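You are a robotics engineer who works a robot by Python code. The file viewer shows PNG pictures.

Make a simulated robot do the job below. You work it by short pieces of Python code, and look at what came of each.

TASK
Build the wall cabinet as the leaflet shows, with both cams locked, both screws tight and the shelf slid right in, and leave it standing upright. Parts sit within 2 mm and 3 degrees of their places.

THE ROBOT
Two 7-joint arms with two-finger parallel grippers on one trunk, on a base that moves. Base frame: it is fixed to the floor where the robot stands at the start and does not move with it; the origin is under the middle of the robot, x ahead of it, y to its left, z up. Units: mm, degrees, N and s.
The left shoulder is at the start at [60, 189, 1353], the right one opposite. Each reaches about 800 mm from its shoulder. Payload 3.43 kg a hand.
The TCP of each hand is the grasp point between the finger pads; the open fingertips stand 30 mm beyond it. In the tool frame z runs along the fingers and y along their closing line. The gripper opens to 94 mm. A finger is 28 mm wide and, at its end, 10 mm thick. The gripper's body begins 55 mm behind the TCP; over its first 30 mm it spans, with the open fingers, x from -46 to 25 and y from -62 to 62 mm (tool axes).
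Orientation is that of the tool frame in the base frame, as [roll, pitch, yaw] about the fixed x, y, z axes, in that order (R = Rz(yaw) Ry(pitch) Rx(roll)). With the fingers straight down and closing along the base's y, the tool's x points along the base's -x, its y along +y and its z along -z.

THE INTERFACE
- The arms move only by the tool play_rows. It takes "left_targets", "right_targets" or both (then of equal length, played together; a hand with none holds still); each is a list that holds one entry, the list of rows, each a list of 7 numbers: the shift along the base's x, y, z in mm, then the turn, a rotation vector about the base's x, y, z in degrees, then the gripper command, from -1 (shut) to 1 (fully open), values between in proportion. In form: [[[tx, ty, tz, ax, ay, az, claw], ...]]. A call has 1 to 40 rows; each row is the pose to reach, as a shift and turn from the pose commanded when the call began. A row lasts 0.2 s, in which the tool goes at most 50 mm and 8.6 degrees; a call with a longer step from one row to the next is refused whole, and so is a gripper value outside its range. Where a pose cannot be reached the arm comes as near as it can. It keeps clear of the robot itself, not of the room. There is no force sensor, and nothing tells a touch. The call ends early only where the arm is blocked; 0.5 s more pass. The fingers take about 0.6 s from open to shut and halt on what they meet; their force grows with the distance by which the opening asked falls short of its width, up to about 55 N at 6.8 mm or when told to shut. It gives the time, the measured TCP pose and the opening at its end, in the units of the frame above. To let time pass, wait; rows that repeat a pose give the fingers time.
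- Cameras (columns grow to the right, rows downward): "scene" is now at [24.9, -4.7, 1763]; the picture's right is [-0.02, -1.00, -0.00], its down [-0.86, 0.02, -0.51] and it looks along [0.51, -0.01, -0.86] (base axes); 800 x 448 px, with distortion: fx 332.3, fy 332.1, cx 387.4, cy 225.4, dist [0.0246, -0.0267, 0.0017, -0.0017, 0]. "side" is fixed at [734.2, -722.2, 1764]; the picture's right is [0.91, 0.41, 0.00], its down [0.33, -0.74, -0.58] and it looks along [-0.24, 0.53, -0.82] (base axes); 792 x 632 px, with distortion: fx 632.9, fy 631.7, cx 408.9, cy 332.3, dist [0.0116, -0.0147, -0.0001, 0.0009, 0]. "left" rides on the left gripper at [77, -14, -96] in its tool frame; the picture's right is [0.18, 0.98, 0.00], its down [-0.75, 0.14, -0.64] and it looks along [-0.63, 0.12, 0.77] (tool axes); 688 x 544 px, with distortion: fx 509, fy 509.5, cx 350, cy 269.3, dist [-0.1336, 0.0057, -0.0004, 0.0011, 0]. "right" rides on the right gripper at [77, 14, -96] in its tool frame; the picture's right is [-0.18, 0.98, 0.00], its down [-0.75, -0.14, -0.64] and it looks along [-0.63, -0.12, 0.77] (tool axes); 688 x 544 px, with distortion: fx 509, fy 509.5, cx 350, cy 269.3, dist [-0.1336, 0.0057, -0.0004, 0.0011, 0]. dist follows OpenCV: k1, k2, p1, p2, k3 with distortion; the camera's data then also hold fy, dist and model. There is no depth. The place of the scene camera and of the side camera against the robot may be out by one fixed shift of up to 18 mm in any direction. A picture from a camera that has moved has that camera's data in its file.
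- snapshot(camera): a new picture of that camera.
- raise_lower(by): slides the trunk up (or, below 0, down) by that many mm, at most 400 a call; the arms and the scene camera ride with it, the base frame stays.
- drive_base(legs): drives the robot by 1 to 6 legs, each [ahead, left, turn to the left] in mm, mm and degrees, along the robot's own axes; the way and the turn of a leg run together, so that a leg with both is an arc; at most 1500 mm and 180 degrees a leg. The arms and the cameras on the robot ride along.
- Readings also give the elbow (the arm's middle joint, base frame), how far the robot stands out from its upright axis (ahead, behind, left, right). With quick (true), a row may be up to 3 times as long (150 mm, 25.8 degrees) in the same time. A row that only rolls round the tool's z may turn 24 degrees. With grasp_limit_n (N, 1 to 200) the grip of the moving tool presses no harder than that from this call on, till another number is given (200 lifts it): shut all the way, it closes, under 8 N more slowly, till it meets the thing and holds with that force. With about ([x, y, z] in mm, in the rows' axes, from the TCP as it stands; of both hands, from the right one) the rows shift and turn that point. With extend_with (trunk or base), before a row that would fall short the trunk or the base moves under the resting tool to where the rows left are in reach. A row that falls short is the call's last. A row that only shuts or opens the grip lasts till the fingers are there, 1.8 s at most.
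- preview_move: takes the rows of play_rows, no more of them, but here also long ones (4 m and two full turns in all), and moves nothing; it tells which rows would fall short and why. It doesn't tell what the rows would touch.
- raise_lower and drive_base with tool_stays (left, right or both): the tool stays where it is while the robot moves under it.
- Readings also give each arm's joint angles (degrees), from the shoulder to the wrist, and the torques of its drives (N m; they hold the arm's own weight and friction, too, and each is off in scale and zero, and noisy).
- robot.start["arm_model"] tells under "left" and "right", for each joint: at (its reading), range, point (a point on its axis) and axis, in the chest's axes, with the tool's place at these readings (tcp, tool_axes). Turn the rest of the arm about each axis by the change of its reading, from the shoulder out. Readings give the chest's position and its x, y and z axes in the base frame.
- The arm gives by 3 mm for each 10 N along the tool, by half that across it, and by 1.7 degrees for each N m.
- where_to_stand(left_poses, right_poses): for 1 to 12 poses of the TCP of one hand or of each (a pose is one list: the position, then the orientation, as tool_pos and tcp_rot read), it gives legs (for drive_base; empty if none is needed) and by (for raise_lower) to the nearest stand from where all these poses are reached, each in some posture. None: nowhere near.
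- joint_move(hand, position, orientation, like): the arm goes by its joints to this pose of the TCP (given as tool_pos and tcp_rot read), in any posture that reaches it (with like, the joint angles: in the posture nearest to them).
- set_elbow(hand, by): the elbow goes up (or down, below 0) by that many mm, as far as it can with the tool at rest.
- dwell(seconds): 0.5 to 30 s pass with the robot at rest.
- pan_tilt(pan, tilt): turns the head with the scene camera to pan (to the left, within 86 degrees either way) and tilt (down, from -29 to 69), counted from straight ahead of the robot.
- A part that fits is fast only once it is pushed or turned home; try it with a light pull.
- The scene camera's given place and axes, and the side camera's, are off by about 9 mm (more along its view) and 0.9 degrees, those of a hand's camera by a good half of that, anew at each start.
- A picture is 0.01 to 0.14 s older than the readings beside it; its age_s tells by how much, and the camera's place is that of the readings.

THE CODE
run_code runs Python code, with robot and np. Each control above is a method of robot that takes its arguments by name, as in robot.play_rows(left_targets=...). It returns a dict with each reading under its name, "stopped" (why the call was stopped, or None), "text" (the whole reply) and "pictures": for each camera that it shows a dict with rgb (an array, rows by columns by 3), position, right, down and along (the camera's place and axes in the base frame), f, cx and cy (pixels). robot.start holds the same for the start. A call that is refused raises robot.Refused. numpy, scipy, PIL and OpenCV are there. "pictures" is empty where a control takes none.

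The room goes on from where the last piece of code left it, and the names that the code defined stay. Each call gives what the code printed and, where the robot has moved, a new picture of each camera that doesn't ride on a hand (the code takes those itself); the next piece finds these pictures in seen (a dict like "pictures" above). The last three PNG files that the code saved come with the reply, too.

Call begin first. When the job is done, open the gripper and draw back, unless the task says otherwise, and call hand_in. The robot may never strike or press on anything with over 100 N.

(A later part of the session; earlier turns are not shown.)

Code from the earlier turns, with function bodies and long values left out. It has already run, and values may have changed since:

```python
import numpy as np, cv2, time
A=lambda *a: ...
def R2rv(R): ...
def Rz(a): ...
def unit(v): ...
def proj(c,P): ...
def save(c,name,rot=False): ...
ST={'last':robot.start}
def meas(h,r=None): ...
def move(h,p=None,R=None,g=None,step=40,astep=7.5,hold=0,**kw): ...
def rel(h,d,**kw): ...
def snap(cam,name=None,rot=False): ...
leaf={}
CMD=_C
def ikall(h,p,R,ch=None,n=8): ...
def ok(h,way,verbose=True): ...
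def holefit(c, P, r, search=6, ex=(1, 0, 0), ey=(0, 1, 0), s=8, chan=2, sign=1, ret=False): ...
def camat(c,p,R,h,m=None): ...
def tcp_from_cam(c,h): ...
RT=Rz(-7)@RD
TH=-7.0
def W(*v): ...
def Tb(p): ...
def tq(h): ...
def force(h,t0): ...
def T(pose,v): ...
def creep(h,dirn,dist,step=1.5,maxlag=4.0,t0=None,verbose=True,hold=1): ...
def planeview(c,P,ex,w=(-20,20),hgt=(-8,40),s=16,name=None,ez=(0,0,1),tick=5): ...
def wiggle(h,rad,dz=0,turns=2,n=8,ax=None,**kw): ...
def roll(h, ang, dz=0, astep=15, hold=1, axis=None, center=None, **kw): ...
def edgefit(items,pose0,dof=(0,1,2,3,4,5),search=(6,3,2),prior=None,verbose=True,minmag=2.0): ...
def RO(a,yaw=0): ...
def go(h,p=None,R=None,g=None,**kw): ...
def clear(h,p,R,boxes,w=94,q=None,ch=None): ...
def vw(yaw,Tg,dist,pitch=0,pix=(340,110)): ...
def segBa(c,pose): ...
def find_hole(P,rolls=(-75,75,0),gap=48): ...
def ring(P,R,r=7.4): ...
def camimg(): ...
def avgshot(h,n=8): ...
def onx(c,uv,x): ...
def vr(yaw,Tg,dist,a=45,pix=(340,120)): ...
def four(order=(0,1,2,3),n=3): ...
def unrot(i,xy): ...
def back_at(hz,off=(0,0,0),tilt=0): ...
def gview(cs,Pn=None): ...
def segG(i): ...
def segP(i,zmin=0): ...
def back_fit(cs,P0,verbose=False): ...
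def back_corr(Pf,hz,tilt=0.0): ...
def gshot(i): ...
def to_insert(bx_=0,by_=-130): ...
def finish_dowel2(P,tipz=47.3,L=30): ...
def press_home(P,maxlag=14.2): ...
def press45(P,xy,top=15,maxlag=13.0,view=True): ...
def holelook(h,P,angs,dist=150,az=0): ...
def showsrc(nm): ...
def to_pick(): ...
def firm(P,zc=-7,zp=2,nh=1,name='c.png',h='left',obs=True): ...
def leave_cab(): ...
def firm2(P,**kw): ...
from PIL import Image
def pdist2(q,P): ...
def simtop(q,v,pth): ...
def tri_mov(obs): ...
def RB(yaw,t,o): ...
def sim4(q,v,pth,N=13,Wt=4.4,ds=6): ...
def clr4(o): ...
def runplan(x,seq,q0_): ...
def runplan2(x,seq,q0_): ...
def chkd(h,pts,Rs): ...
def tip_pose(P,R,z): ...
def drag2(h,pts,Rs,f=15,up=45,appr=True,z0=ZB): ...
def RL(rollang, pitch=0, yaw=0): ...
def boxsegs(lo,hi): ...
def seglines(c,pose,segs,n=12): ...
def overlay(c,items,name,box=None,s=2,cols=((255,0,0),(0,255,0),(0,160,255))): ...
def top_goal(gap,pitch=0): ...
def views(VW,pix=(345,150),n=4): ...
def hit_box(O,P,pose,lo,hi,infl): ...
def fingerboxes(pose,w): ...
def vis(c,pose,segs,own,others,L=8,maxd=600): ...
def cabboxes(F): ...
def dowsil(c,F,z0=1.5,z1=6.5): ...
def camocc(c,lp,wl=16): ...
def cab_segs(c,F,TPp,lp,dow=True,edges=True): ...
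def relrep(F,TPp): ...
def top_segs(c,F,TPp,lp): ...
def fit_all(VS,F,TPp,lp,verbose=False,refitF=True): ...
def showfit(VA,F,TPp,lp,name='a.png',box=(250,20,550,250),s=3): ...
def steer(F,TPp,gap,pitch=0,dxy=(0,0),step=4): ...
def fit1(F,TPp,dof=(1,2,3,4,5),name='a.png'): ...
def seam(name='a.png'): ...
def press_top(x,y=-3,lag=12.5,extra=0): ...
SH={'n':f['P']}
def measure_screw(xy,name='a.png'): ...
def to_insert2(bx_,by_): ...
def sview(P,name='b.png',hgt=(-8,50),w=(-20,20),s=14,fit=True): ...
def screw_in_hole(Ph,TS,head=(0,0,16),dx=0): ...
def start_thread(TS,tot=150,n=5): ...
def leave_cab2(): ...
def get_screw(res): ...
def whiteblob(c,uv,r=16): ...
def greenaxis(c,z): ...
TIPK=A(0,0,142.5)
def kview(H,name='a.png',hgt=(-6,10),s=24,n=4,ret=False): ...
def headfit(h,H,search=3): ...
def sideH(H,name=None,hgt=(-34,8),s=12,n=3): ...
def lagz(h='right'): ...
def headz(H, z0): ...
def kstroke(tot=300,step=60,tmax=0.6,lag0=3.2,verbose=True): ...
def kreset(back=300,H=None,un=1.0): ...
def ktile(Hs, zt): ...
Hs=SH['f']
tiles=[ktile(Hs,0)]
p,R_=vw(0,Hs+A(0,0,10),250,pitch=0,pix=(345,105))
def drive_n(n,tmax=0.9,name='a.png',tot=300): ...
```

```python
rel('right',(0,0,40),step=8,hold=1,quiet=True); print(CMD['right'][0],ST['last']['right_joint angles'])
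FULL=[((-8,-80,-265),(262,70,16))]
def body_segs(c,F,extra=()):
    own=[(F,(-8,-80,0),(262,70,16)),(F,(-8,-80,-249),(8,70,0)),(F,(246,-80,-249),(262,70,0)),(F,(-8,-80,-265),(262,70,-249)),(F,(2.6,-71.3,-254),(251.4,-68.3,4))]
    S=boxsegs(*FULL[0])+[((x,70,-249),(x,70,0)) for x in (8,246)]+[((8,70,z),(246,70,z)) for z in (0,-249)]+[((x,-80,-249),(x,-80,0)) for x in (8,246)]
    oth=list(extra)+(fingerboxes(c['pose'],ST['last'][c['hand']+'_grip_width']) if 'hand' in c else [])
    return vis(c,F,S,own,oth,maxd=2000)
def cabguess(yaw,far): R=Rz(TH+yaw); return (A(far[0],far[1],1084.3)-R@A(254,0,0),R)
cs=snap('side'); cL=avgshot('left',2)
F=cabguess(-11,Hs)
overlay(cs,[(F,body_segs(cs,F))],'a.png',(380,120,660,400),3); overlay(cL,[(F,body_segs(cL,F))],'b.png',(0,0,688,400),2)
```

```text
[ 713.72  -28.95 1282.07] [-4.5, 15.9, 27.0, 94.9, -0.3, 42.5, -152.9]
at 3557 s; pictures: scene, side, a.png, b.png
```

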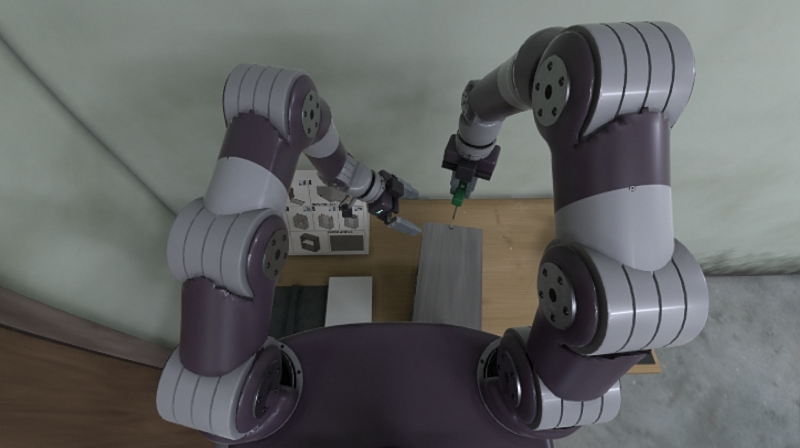

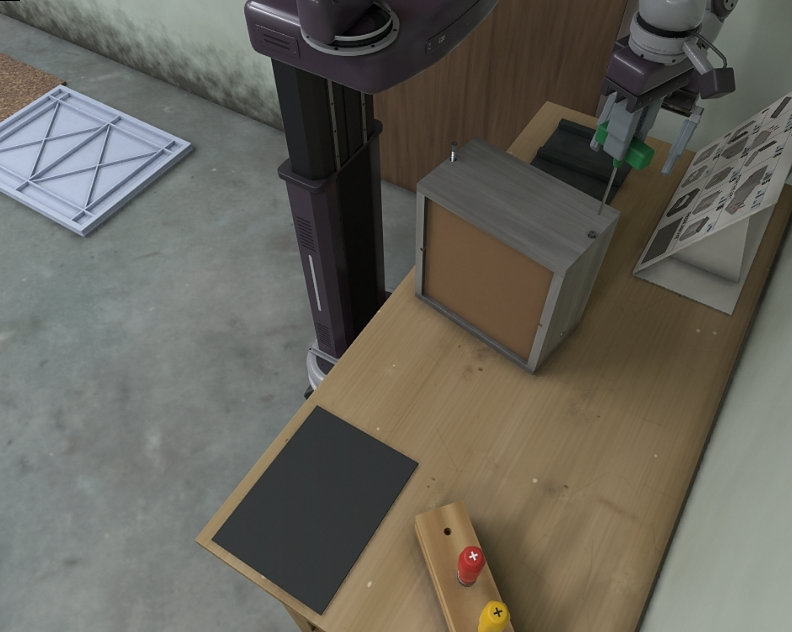

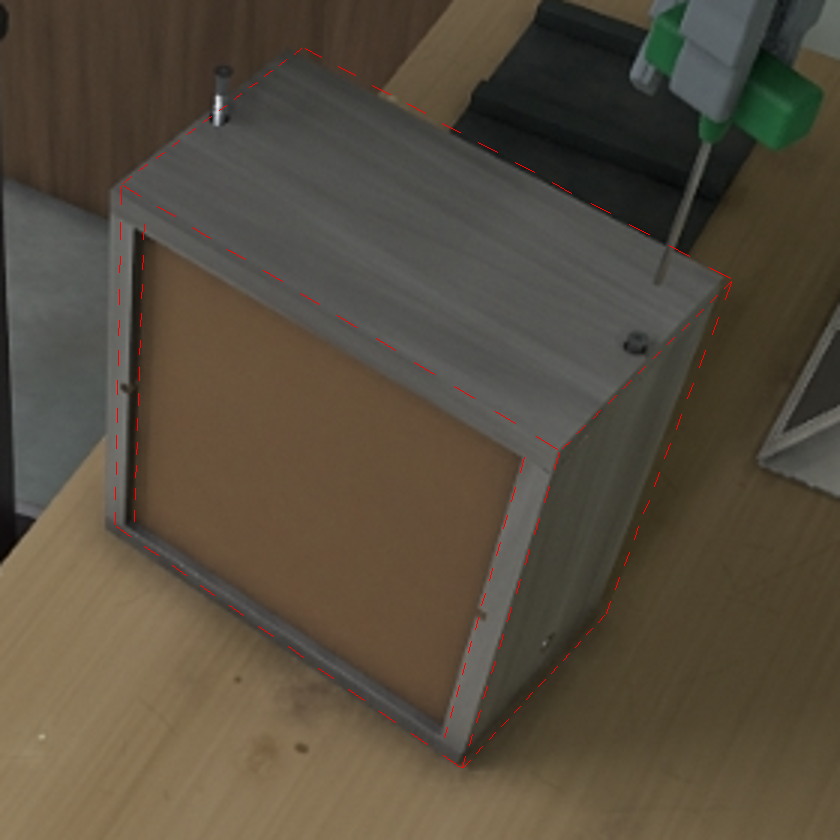

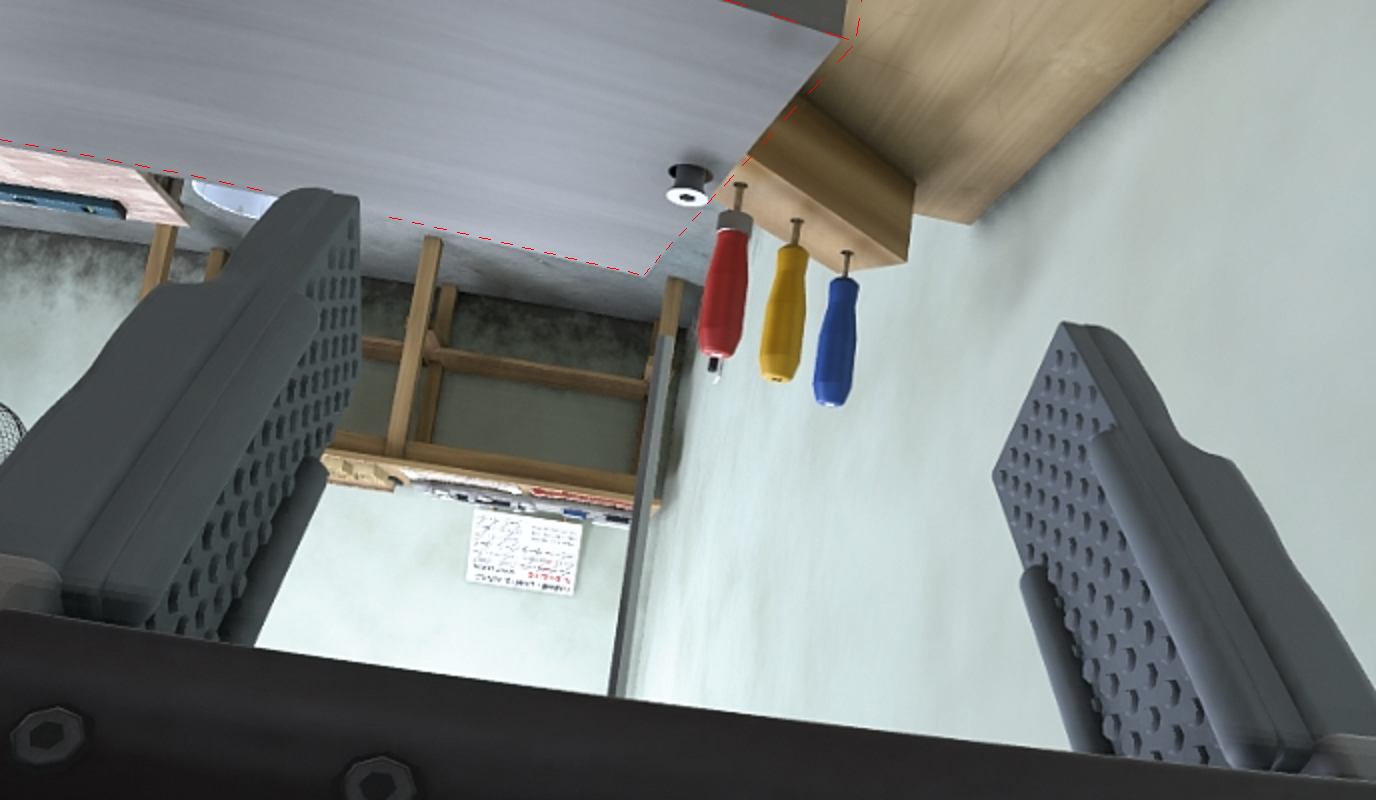

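```python
F=edgefit([(cL,body_segs(cL,F))],F,dof=(0,1,5),search=(8,4,2),verbose=False); print(Tb(F[0]),R2rv(F[1])[2]-TH,Tb(T(F,A(254,0,16.))))
def brace_pose(F,xy,yawc,a=40):
    R=Rz(R2rv(F[1])[2]-TH+yawc)@RO(a); P=T(F,A(xy[0],xy[1],16.)); low=R@A(11.5,0,27.5)+A(0,0,-2.5); return P-low,R
pb,Rb=brace_pose(F,(145,8),58); print(Tb(pb),[x[1].tolist() for x in ikall('left',pb,Rb) if x[0]<0.5][:4])
cb=camat(cL['raw'],pb,Rb,'left'); print(proj(cb,T(F,A(254,0,18.))))
SCN=(F,(-6,-6,16),(6,6,47)); print(clear('left',pb,Rb,[SCN]))
print(ok('left',[(pb+A(0,0,60)-Rb[:,2]*30,Rb),(pb+A(0,0,10),Rb)]))
```

```text
[ 459.96  100.11 1084.3 ] -9.673095555321545 [ 710.35   57.43 1100.3 ]
[ 597.62   89.52 1131.26] [[-54.0, 48.0, 17.0, 119.0, 11.0, -45.0, 1.0], [-54.0, 38.0, 35.0, 108.0, 12.0, -41.0, 0.0], [-54.0, 46.0, 21.0, 117.0, 11.0, -44.0, 1.0], [-54.0, 44.0, 24.0, 115.0, 11.0, -43.0, 1.0]]
[435.69 242.57]
[41]
True
at 3557 s; pictures: scene, side
```

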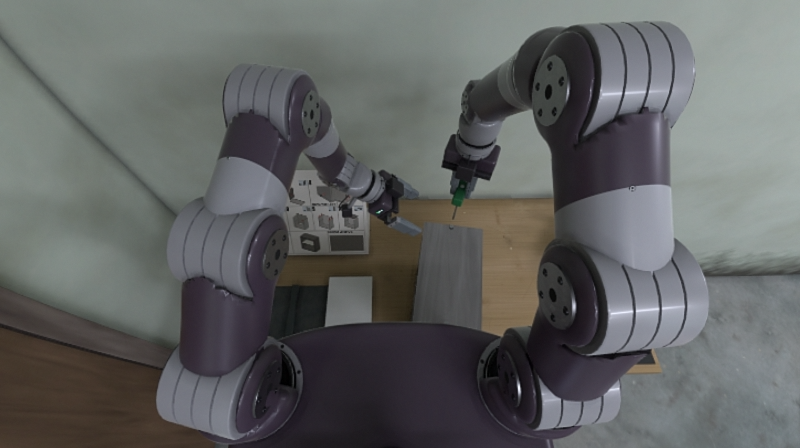

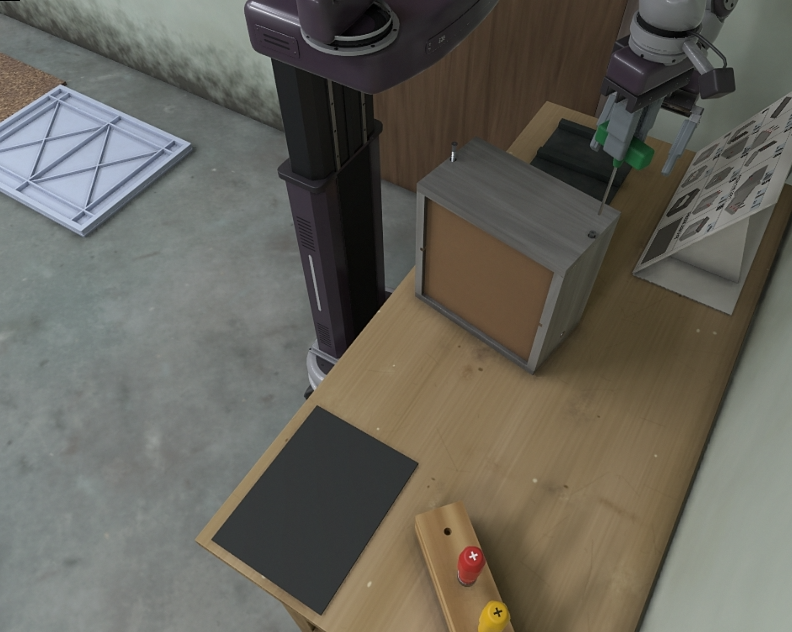

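```python
def brace(F,xy,yawc,a=40,f=34):
    pb,Rb=brace_pose(F,xy,yawc,a); fw=unit([Rb[0,2],Rb[1,2],0])
    go('left',pb+A(0,0,55)-Rb[:,2]*25,Rb,g=1,quiet=True); go('left',pb+A(0,0,5),Rb,step=10,hold=3,quiet=True); t0=tq('left'); out=[]
    for dz in np.arange(3,-14,-1.5):
        e_=max(0,-dz-0.5); move('left',pb+A(0,0,dz)+fw*0.28*e_,Rb,hold=1,quiet=True); Fv=force('left',t0); e=meas('left')[0]-CMD['left'][0]; out.append((float(dz),round(float(e[2]),1),round(float(Fv[2]))))
        if Fv[2]>f or np.linalg.norm(e)>10.5: break
    print(out,'F',Tb(Fv).round(0),'e',Tb(e).round(1)); ST['brace']=(pb,Rb)
def unbrace():
    pb,Rb=ST['brace']; fw=unit([Rb[0,2],Rb[1,2],0]); move('left',pb+A(0,0,-0.5),Rb,step=2,quiet=True); move('left',pb+A(0,0,8),Rb,step=4,quiet=True); move('left',pb+A(0,0,55)-Rb[:,2]*25,Rb,step=20,quiet=True)
brace(F,(145,8),58); c=avgshot('left',2); save(c,'a.png')
```

```text
[(3.0, -0.5, 1), (1.5, -0.8, -2), (0.0, 0.6, 6), (-1.5, 2.0, 8), (-3.0, 3.5, 19), (-4.5, 4.9, 24), (-6.0, 6.4, 27), (-7.5, 7.8, 36)] F [-4.  7. 36.] e [-0.5  0.9  7.8]
at 3566 s; pictures: scene, side, a.png
```

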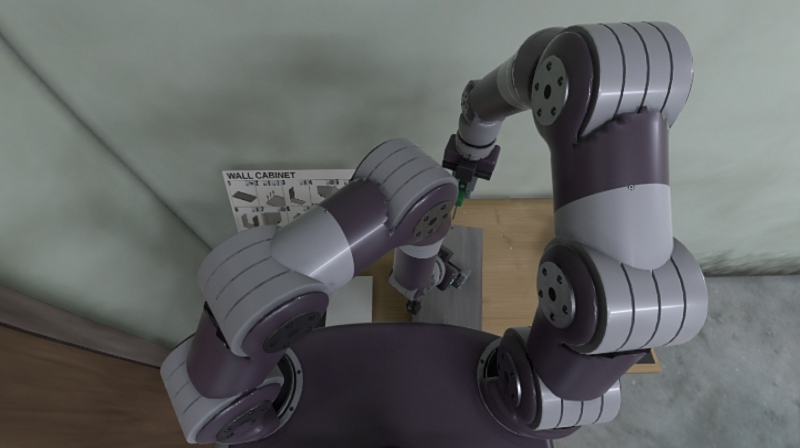

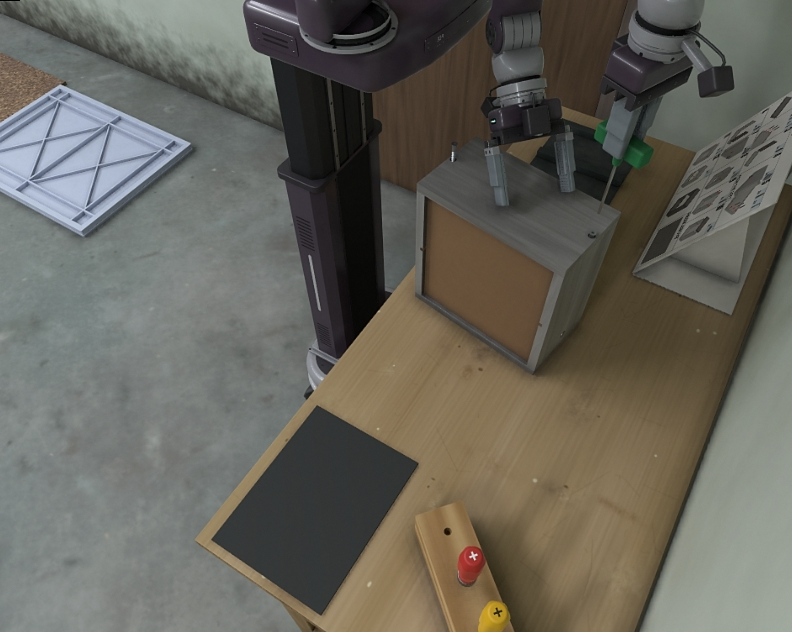

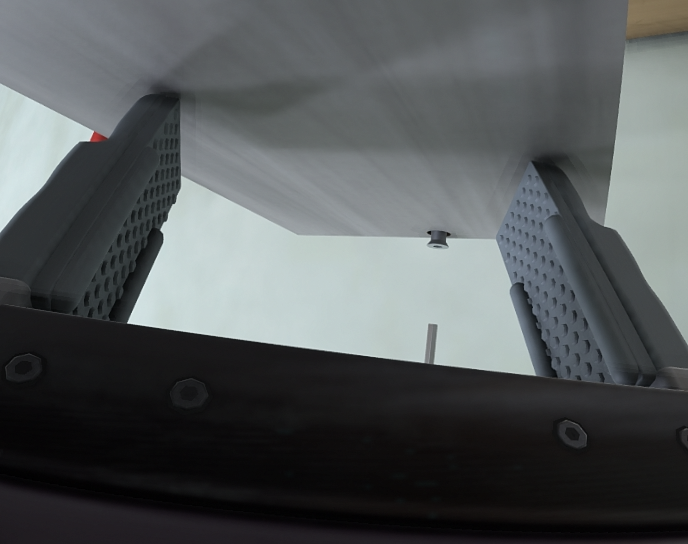

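```python
def socket_look(H,hz,off=27,up=18,name='a.png'):
    R=CMD['right'][1]; res=[]; tl=[]
    for s_ in (1,-1):
        o=off if s_>0 else -off-8
        move('right',A(H[0],H[1],H[2]+hz+up+TIPK[2])-R[:,1]*o,R,step=12,hold=4,quiet=True); c=avgshot('right',5)
        Hh=A(H[0],H[1],H[2]+hz); f=holefit(c,Hh,2.15,search=4); print(s_,Tb(f['P']).round(2),round(f['r'],2),round(f['rms'],2),'rel cmd',Tb(c['pose'][0]-CMD['right'][0]).round(1)); res.append(f['P']); tl.append(planeview(c,Hh,W(0,-1,0),(-9,9),(-9,9),24,None,ez=W(1,0,0)))
    Image.fromarray(np.hstack(tl)).save(name); return res
Hs=T(F,A(254,0,16.))+W(0.5,0,0)
res=socket_look(Hs,6.2)
```

```text
1 [ 711.13   57.06 1106.5 ] 1.99 0.08 rel cmd [ 0.2 -0.2  0.7]
-1 [ 710.96   54.55 1106.5 ] 2.41 0.61 rel cmd [ 0.5 -0.4  0.3]
at 3570 s; pictures: scene, side, a.png
```

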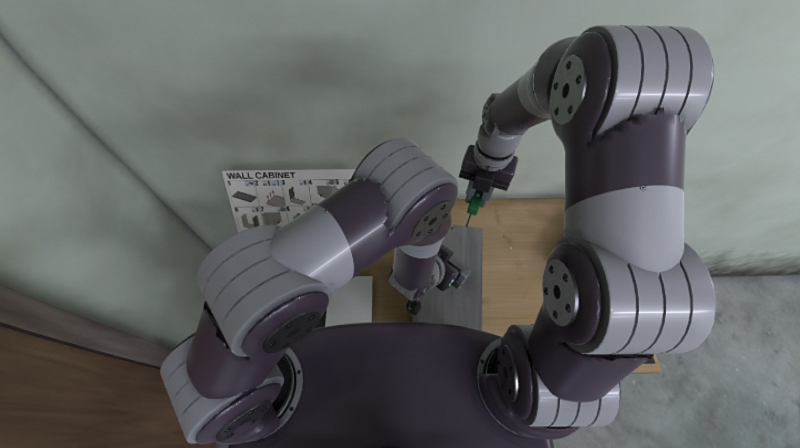

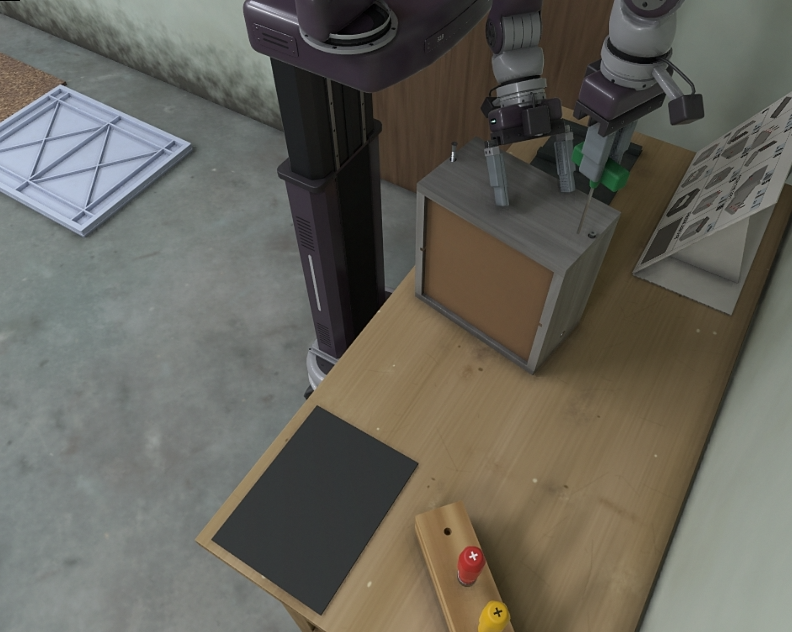

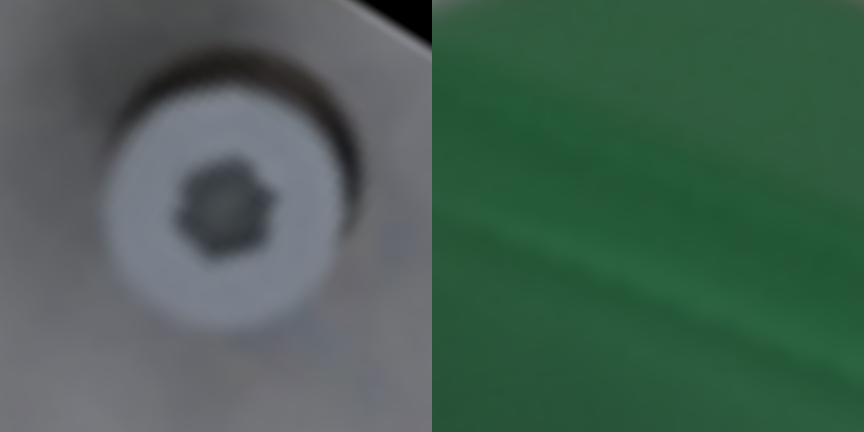

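```python
def lview(H,hgt=(-8,12),s=20,n=3):
    c=avgshot('left',n); d=unit([*(H-c['position'])[:2],0]); ex=A(d[1],-d[0],0); return planeview(c,H,ex,(-9,9),hgt,s),ex
Hh=res[0]; Rk=Rz(161)@RT; pxy=Hh+W(-0.2,0.2,0)
zc=Hh[2]+TIPK[2]-1.7   # contact height (as found at the first entry)
move('right',A(pxy[0],pxy[1],zc+16),Rk,step=12,hold=1,quiet=True)
tiles=[]
for dz in (4,1.2):
    move('right',A(pxy[0],pxy[1],zc+dz),Rk,step=4,hold=3,quiet=True); tl,ex=lview(Hh); tiles.append(tl)
print(Tb(ex)); Image.fromarray(np.hstack(tiles)).save('a.png')
```

```text
[-0.44 -0.9   0.  ]
at 3573 s; pictures: scene, side, a.png
```

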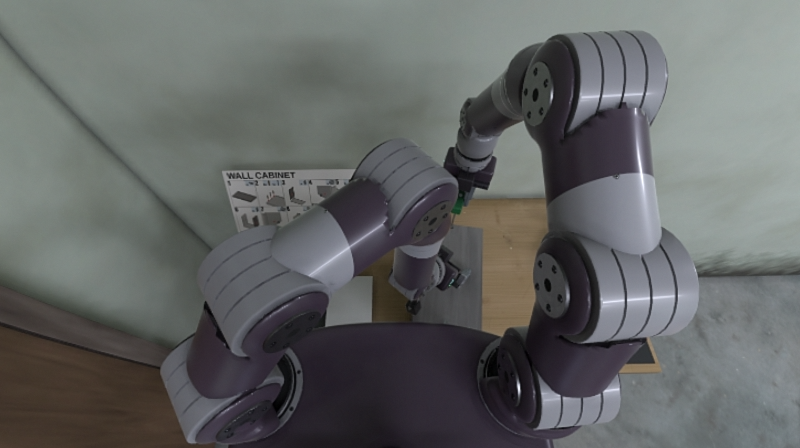

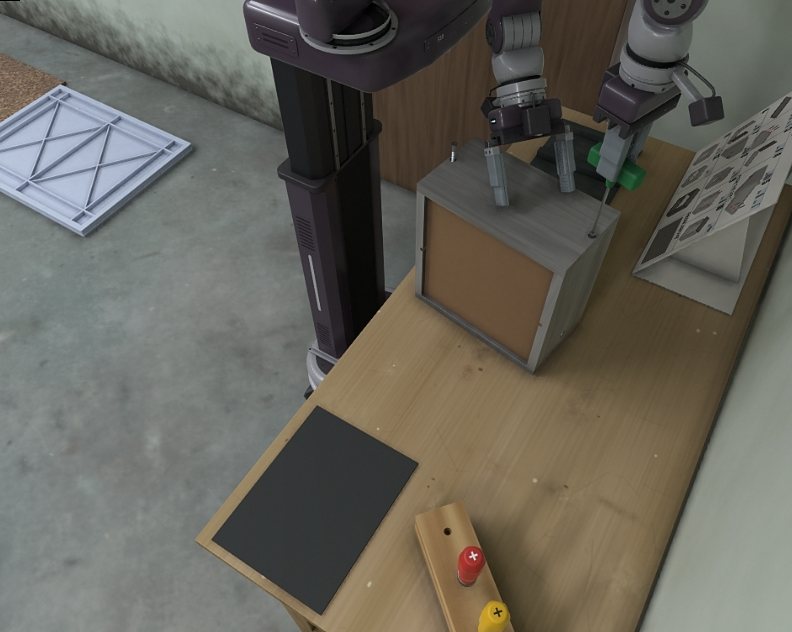

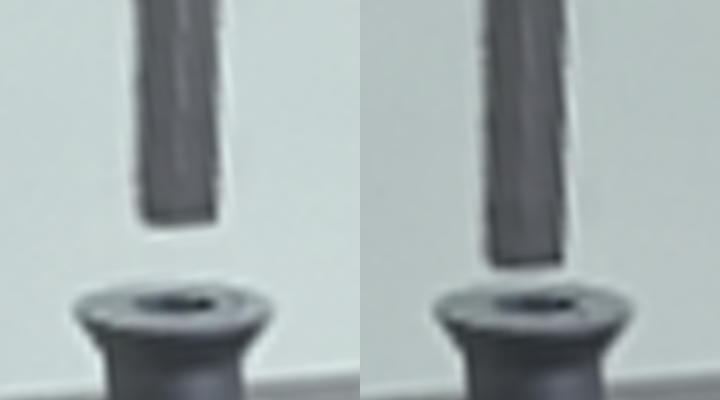

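```python
pxy=pxy+ex*0.3; move('right',A(pxy[0],pxy[1],zc+0.8),Rk,hold=2,quiet=True); t0=tq('right')
log=creep('right',(0,0,-1),9,step=1.0,maxlag=3.2,verbose=False,t0=t0); e=lagz(); print([(round(a_,1),round(float(b_),1)) for a_,b_ in log],'z',CMD['right'][0][2]+e[2],e,force('right',t0).round(1))
Image.fromarray(lview(Hh)[0]).save('a.png')
```

```text
[(1.0, 1.0), (2.0, 1.1), (3.0, 0.3), (4.0, 1.1), (5.0, 1.6), (6.0, 2.7), (7.0, 3.6)] z 1244.7319769043345 [0.77 0.27 3.63] [ 1.4 -1.1  4.8]
at 3578 s; pictures: scene, side, a.png
```

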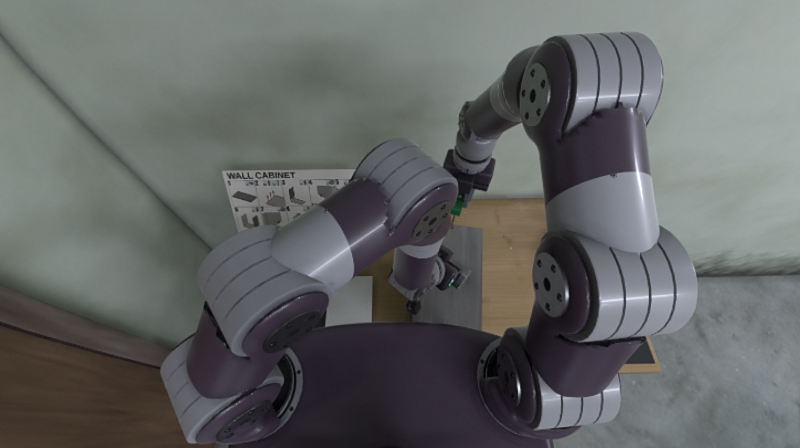

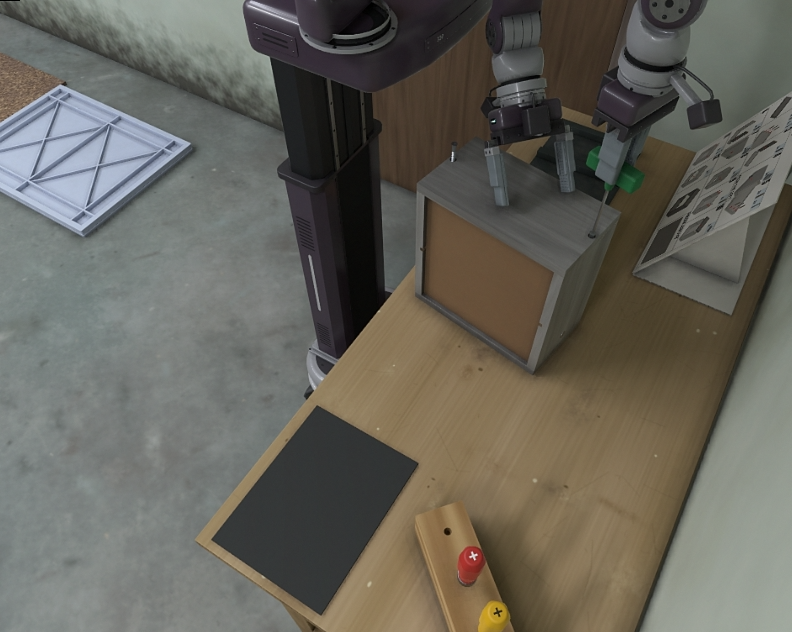

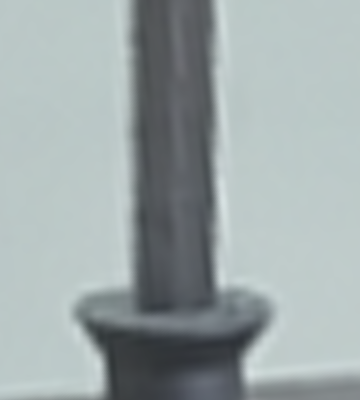

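```python
def ktile(Hs,zt=0): return lview(Hs+A(0,0,-3),hgt=(-5,12),s=18)[0]
def drive_n(n,tmax=0.9,name='a.png',tot=300,first=False,step=60):
    tiles=[]; hit=False
    for k_ in range(n):
        if not(first and k_==0):
            dzr=kreset(ST.get('lastdone',300))
            if dzr>1.5: tiles.append(ktile(Hs,0)); print('not seated'); ST['lastdone']=0; break
        hit,done=kstroke(tot,step=step,tmax=tmax); ST['lastdone']=done; tiles.append(ktile(Hs,0))
        if hit: break
    Image.fromarray(np.hstack(tiles)).save(name); print('left e',Tb(lagz('left')).round(1)); return hit
drive_n(2,tmax=1.25,first=True)
```

```text
stroke 300 0.87/1.7 0.87/2.0 0.92/1.8 0.88/1.8 0.89/1.8 z 1241.4 e [0.7 0.6 2.9] j7 142.2 w 20.9
 reset: dz 0.4 F 8 [0.2 0.1 3.4] 
stroke 300 0.98/2.1 0.85/2.0 0.92/1.9 1.03/1.9 1.01/2.1 z 1239.6 e [-0.7 -0.2  3.7] j7 141.0 w 20.9
left e [-0.3  1.2  8.6]
at 3603 s; pictures: scene, side, a.png
```

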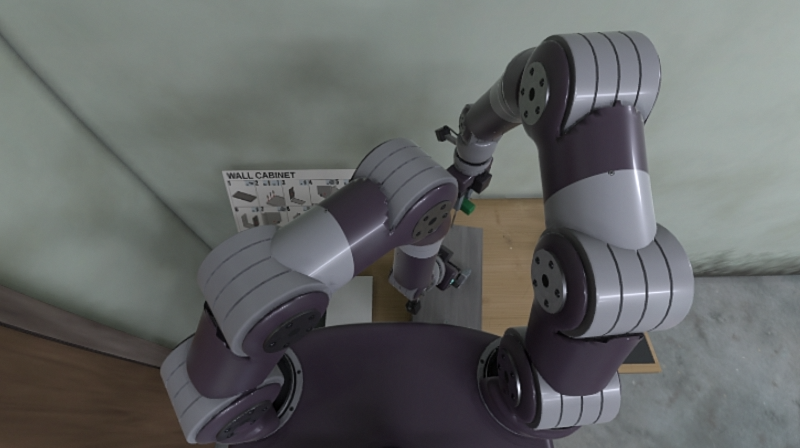

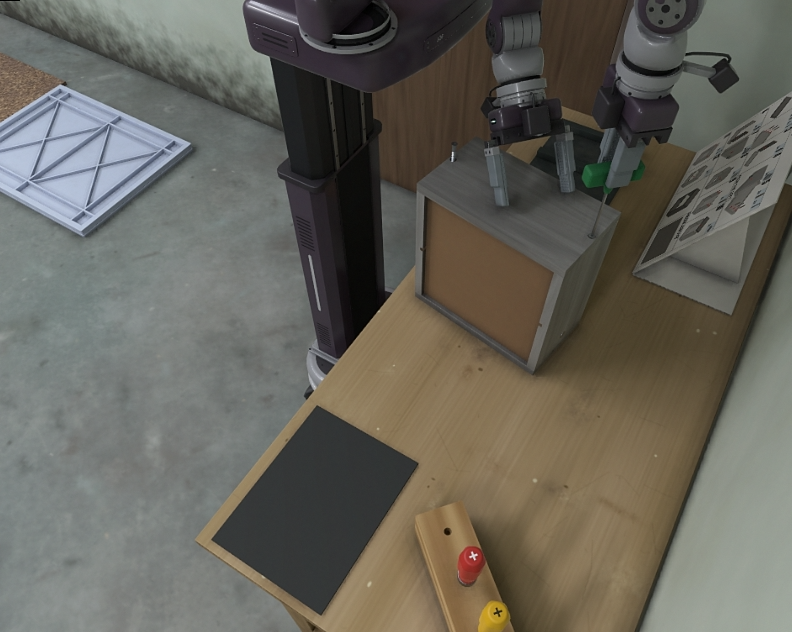

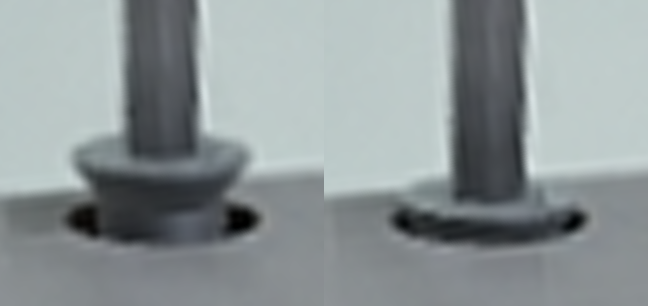

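```python
import datetime
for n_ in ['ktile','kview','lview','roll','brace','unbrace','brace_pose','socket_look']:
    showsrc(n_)
t=ktile(Hs,0); Image.fromarray(t).save('a.png'); print(t.shape)
```

```text
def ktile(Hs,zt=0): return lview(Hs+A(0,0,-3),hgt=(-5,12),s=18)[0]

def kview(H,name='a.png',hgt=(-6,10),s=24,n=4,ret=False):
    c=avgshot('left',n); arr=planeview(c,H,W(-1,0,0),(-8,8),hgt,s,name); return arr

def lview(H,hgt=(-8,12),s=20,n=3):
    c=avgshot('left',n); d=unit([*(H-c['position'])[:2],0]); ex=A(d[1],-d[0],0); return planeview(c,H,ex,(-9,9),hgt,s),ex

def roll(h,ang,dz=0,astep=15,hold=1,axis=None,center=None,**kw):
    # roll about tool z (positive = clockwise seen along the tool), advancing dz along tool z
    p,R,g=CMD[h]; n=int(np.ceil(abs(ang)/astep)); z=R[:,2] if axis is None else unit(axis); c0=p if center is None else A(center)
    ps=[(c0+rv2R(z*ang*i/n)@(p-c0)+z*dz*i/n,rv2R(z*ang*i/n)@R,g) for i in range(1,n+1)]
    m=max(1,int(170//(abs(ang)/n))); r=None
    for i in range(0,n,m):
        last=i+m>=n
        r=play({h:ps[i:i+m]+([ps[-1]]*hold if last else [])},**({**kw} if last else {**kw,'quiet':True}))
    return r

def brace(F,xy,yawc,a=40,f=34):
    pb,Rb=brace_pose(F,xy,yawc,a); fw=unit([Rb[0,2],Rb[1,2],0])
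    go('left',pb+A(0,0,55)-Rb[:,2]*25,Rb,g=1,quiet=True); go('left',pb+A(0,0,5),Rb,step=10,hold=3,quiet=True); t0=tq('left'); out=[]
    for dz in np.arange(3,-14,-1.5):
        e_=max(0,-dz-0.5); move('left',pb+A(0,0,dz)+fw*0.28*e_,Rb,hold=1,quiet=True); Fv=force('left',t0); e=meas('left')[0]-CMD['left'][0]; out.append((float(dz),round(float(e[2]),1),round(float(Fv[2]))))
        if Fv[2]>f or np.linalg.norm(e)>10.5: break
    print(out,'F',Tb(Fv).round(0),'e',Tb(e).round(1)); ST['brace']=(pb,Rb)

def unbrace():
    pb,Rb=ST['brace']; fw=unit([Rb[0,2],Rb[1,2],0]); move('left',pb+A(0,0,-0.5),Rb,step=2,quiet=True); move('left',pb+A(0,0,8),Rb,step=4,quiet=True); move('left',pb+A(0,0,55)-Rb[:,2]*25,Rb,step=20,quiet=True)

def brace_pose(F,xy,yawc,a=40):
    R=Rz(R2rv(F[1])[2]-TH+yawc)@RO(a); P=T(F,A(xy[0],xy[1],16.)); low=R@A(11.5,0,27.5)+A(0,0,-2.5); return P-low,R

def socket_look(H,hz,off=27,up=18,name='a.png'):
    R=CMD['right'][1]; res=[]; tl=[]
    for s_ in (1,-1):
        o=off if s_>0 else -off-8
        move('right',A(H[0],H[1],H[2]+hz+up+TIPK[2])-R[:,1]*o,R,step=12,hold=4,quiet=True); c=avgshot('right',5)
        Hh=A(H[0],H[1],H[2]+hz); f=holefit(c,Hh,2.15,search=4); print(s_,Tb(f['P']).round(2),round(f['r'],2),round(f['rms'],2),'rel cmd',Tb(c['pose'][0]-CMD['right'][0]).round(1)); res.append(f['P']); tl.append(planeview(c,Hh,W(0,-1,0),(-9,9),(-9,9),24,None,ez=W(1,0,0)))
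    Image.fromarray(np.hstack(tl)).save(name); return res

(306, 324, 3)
at 3603 s; pictures: a.png
```

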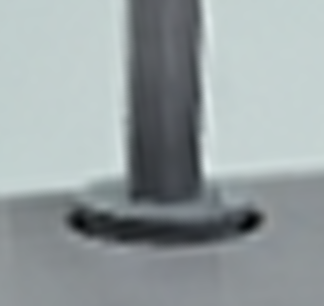

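```python
dzr=kreset(300,un=2.2)
if dzr<1.5:
    hit,done=kstroke(180,step=15,tmax=1.35); ST['lastdone']=done
t=ktile(Hs,0); Image.fromarray(t).save('a.png'); print(Tb(lagz('left')).round(1))
```

```text
reset: dz 0.7 F 5 [-0.5  0.   3.7] 
stroke 180 0.96/2.0 0.99/1.9 1.02/2.1 0.94/2.1 0.92/1.7 1.00/2.3 1.06/2.0 1.05/2.1 1.01/2.0 1.04/2.0 0.99/2.0 1.67/3.2 z 1238.2 e [0.5 0.5 3.2] j7 20.4 w 20.9
[-0.6  1.3  8.4]
at 3620 s; pictures: scene, side, a.png
```

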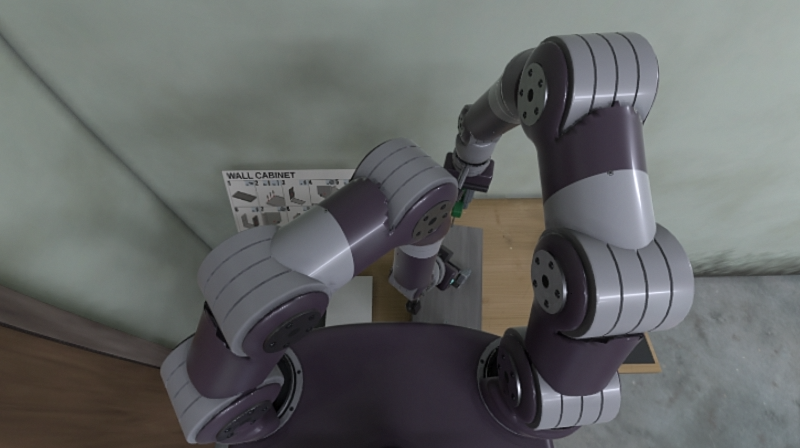

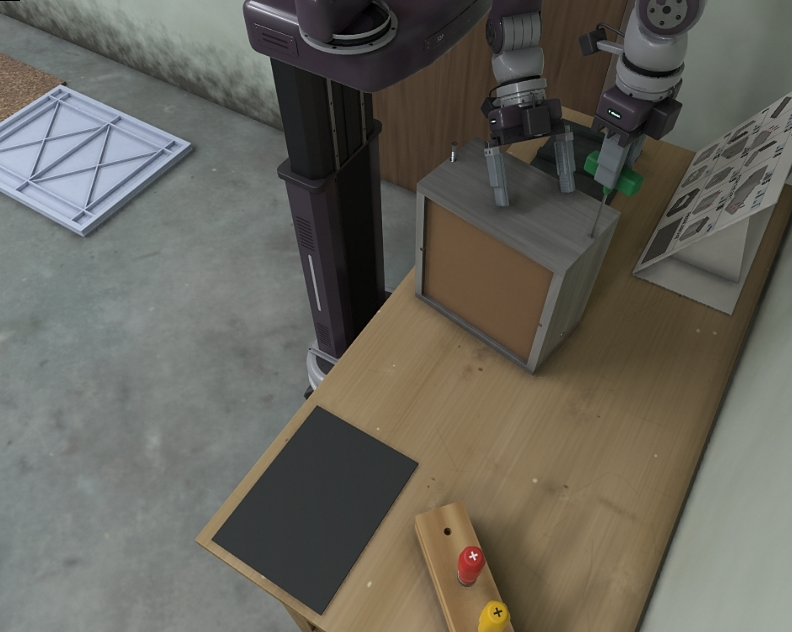

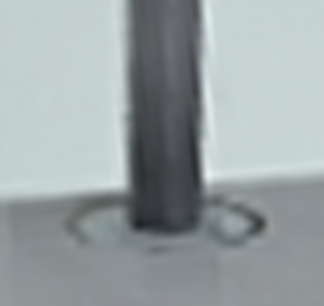

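```python
print(type(leaf), getattr(leaf,'shape',None) if not isinstance(leaf,dict) else leaf.keys())
print(tq('right'))
try:
    im=leaf if not isinstance(leaf,dict) else leaf['rgb']
    Image.fromarray(np.asarray(im).astype(np.uint8)).save('a.png')
except Exception as e: print(e)
```

```text
<class 'dict'> dict_keys([(80, 215), (210, 215), (340, 215), 'A', 'B', 'C', 'D', 'E'])
[ 0.55 -9.   -7.86 -2.61  1.89  0.    1.67]
'rgb'
at 3620 s; pictures: none, as the robot has not moved
```

```python
for k_,v_ in leaf.items():
    print(k_,type(v_), v_.keys() if isinstance(v_,dict) else getattr(v_,'shape',None))
ims=[]
for k_ in ['A','B','C','D','E']:
    v_=leaf[k_]; ims.append(v_['rgb'] if isinstance(v_,dict) else v_)
Image.fromarray(np.hstack(ims[:2]).astype(np.uint8)).save('a.png'); Image.fromarray(np.hstack(ims[2:4]).astype(np.uint8)).save('b.png'); Image.fromarray(ims[4].astype(np.uint8)).save('c.png')
```

```text
(80, 215) <class 'dict'> dict_keys(['position', 'right', 'down', 'along', 'f', 'cx', 'cy', 'fy', 'dist', 'model', 'age_s', 'rgb', 'tcp'])
(210, 215) <class 'dict'> dict_keys(['position', 'right', 'down', 'along', 'f', 'cx', 'cy', 'fy', 'dist', 'model', 'age_s', 'rgb', 'tcp'])
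(340, 215) <class 'dict'> dict_keys(['position', 'right', 'down', 'along', 'f', 'cx', 'cy', 'fy', 'dist', 'model', 'age_s', 'rgb', 'tcp'])
A <class 'dict'> dict_keys(['position', 'right', 'down', 'along', 'f', 'cx', 'cy', 'fy', 'dist', 'model', 'age_s', 'rgb', 'tcp'])
B <class 'dict'> dict_keys(['position', 'right', 'down', 'along', 'f', 'cx', 'cy', 'fy', 'dist', 'model', 'age_s', 'rgb', 'tcp'])
C <class 'dict'> dict_keys(['position', 'right', 'down', 'along', 'f', 'cx', 'cy', 'fy', 'dist', 'model', 'age_s', 'rgb', 'tcp'])
D <class 'dict'> dict_keys(['position', 'right', 'down', 'along', 'f', 'cx', 'cy', 'fy', 'dist', 'model', 'age_s', 'rgb', 'tcp'])
E <class 'dict'> dict_keys(['position', 'right', 'down', 'along', 'f', 'cx', 'cy', 'fy', 'dist', 'model', 'age_s', 'rgb', 'tcp'])
at 3620 s; pictures: a.png, b.png, c.png
```

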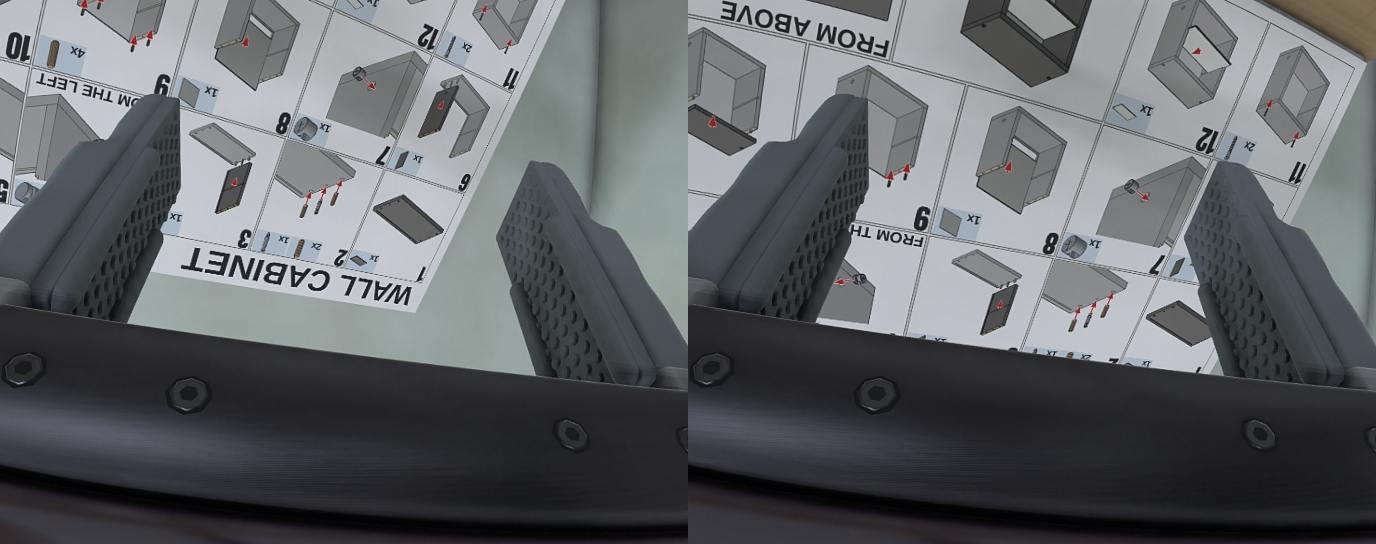

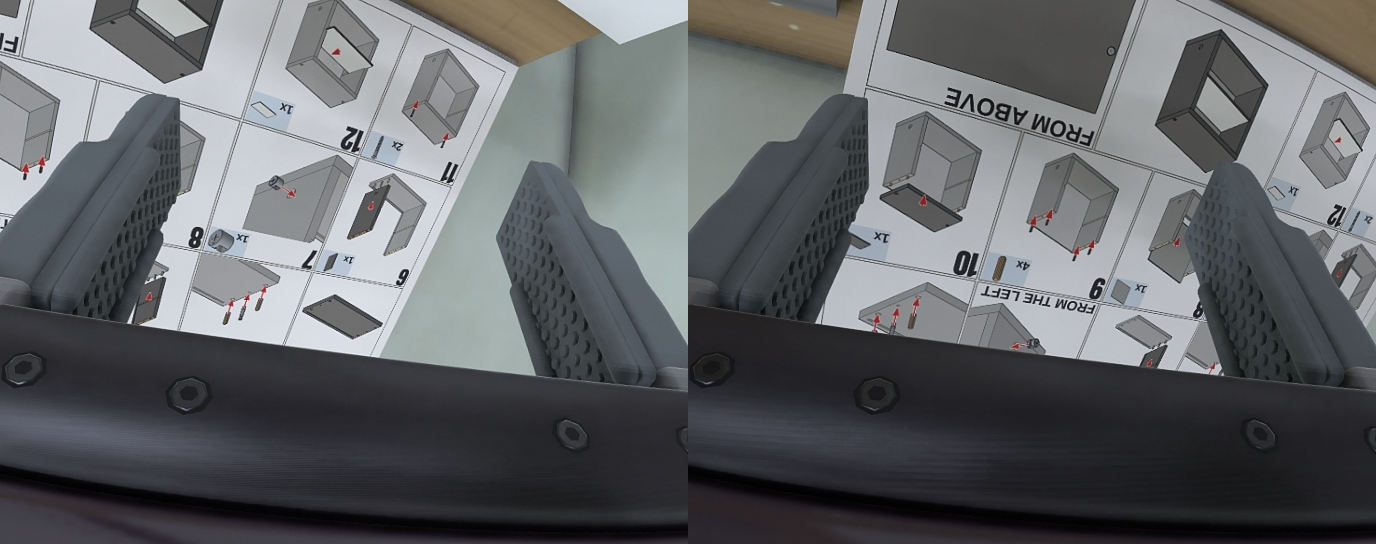

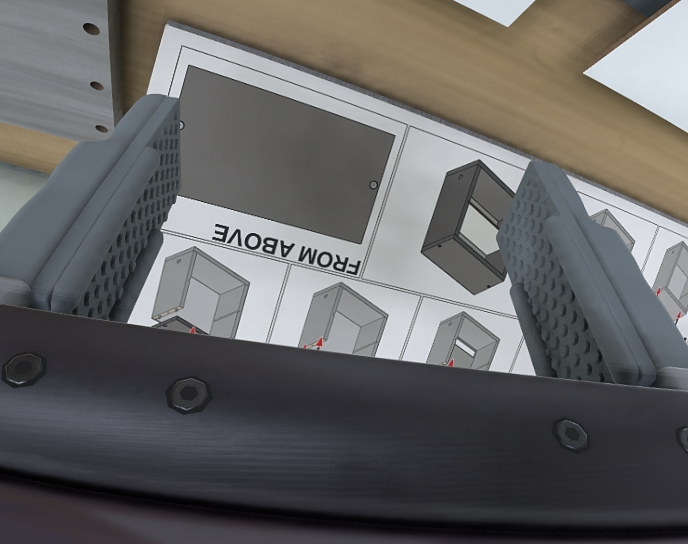

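```python
def finetight(tmax=2.1,n=12,st=1.0):
    R0=meas('right')[1].copy(); c0=CMD['right'][1].copy()
    for k_ in range(n):
        roll('right',st,dz=0,hold=2,quiet=True); p,R=meas('right'); t7=tq('right')[6]
        print('cmd %.1f meas %.2f t7 %.2f'%(R2rv(c0.T@CMD['right'][1])[2],R2rv(R0.T@R)[2],t7),'left e',Tb(lagz('left')).round(1),'lt7',tq('left')[6])
        if t7>tmax: break
finetight(2.1)
t=ktile(Hs,0); Image.fromarray(t).save('a.png')
```

```text
cmd 1.0 meas 0.80 t7 1.66 left e [-0.6  1.3  8.4] lt7 -0.01
cmd 2.0 meas 1.80 t7 1.76 left e [-0.6  1.4  8.4] lt7 -0.01
cmd 3.0 meas 2.70 t7 1.28 left e [-0.6  1.4  8.4] lt7 0.0
cmd 4.0 meas 3.60 t7 1.73 left e [-1.3  0.2  8. ] lt7 0.0
cmd 5.0 meas 4.20 t7 1.93 left e [-1.3  0.2  8. ] lt7 0.0
cmd 6.0 meas 5.30 t7 1.96 left e [-1.3  0.1  7.9] lt7 0.05
cmd 7.0 meas 6.30 t7 1.89 left e [-0.7  0.7  8.2] lt7 0.03
cmd 8.0 meas 7.20 t7 2.01 left e [-0.7  0.7  8.2] lt7 0.05
cmd 9.0 meas 8.30 t7 1.74 left e [-0.6  0.7  8.2] lt7 0.1
cmd 10.0 meas 9.20 t7 2.07 left e [-0.8  0.5  7.4] lt7 0.14
cmd 11.0 meas 9.90 t7 2.05 left e [-0.8  0.5  7.4] lt7 0.1
cmd 12.0 meas 10.70 t7 2.18 left e [-0.8  0.5  7.4] lt7 0.12
at 3629 s; pictures: scene, side, a.png
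```

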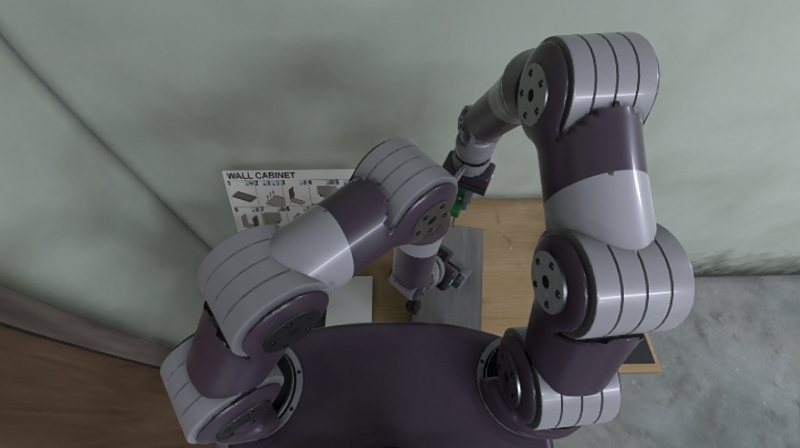

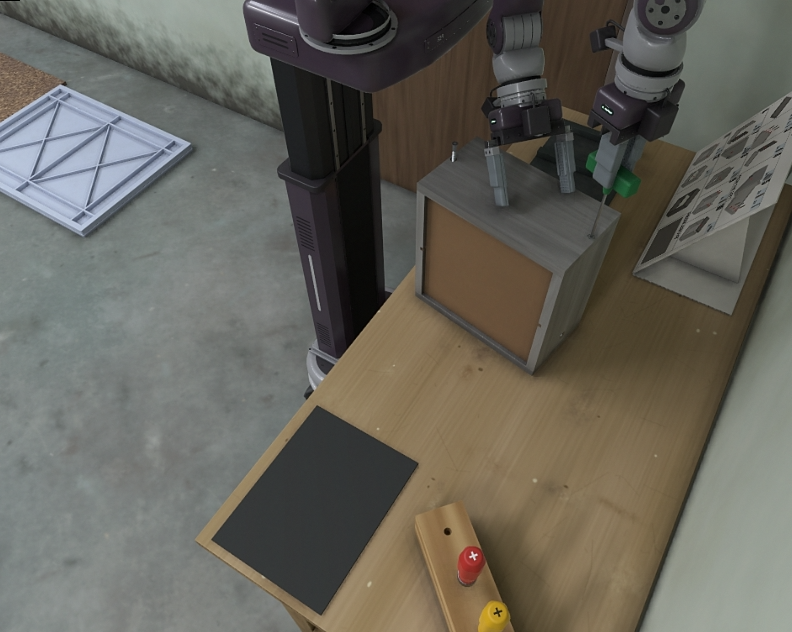

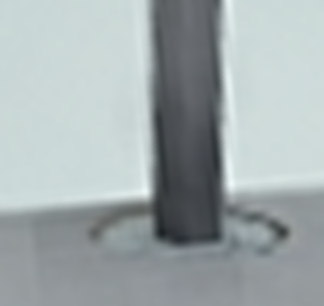

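```python
print(ST['last']['right_grip_width'],tq('right'))
c=avgshot('right',3); Image.fromarray(c['rgb'].astype(np.uint8)).save('a.png')
c2=avgshot('left',3); Image.fromarray(c2['rgb'].astype(np.uint8)).save('b.png')
```

```text
21.3 [ 1.06 -8.78 -7.99 -2.31  2.47  0.07  2.18]
at 3629 s; pictures: a.png, b.png
```

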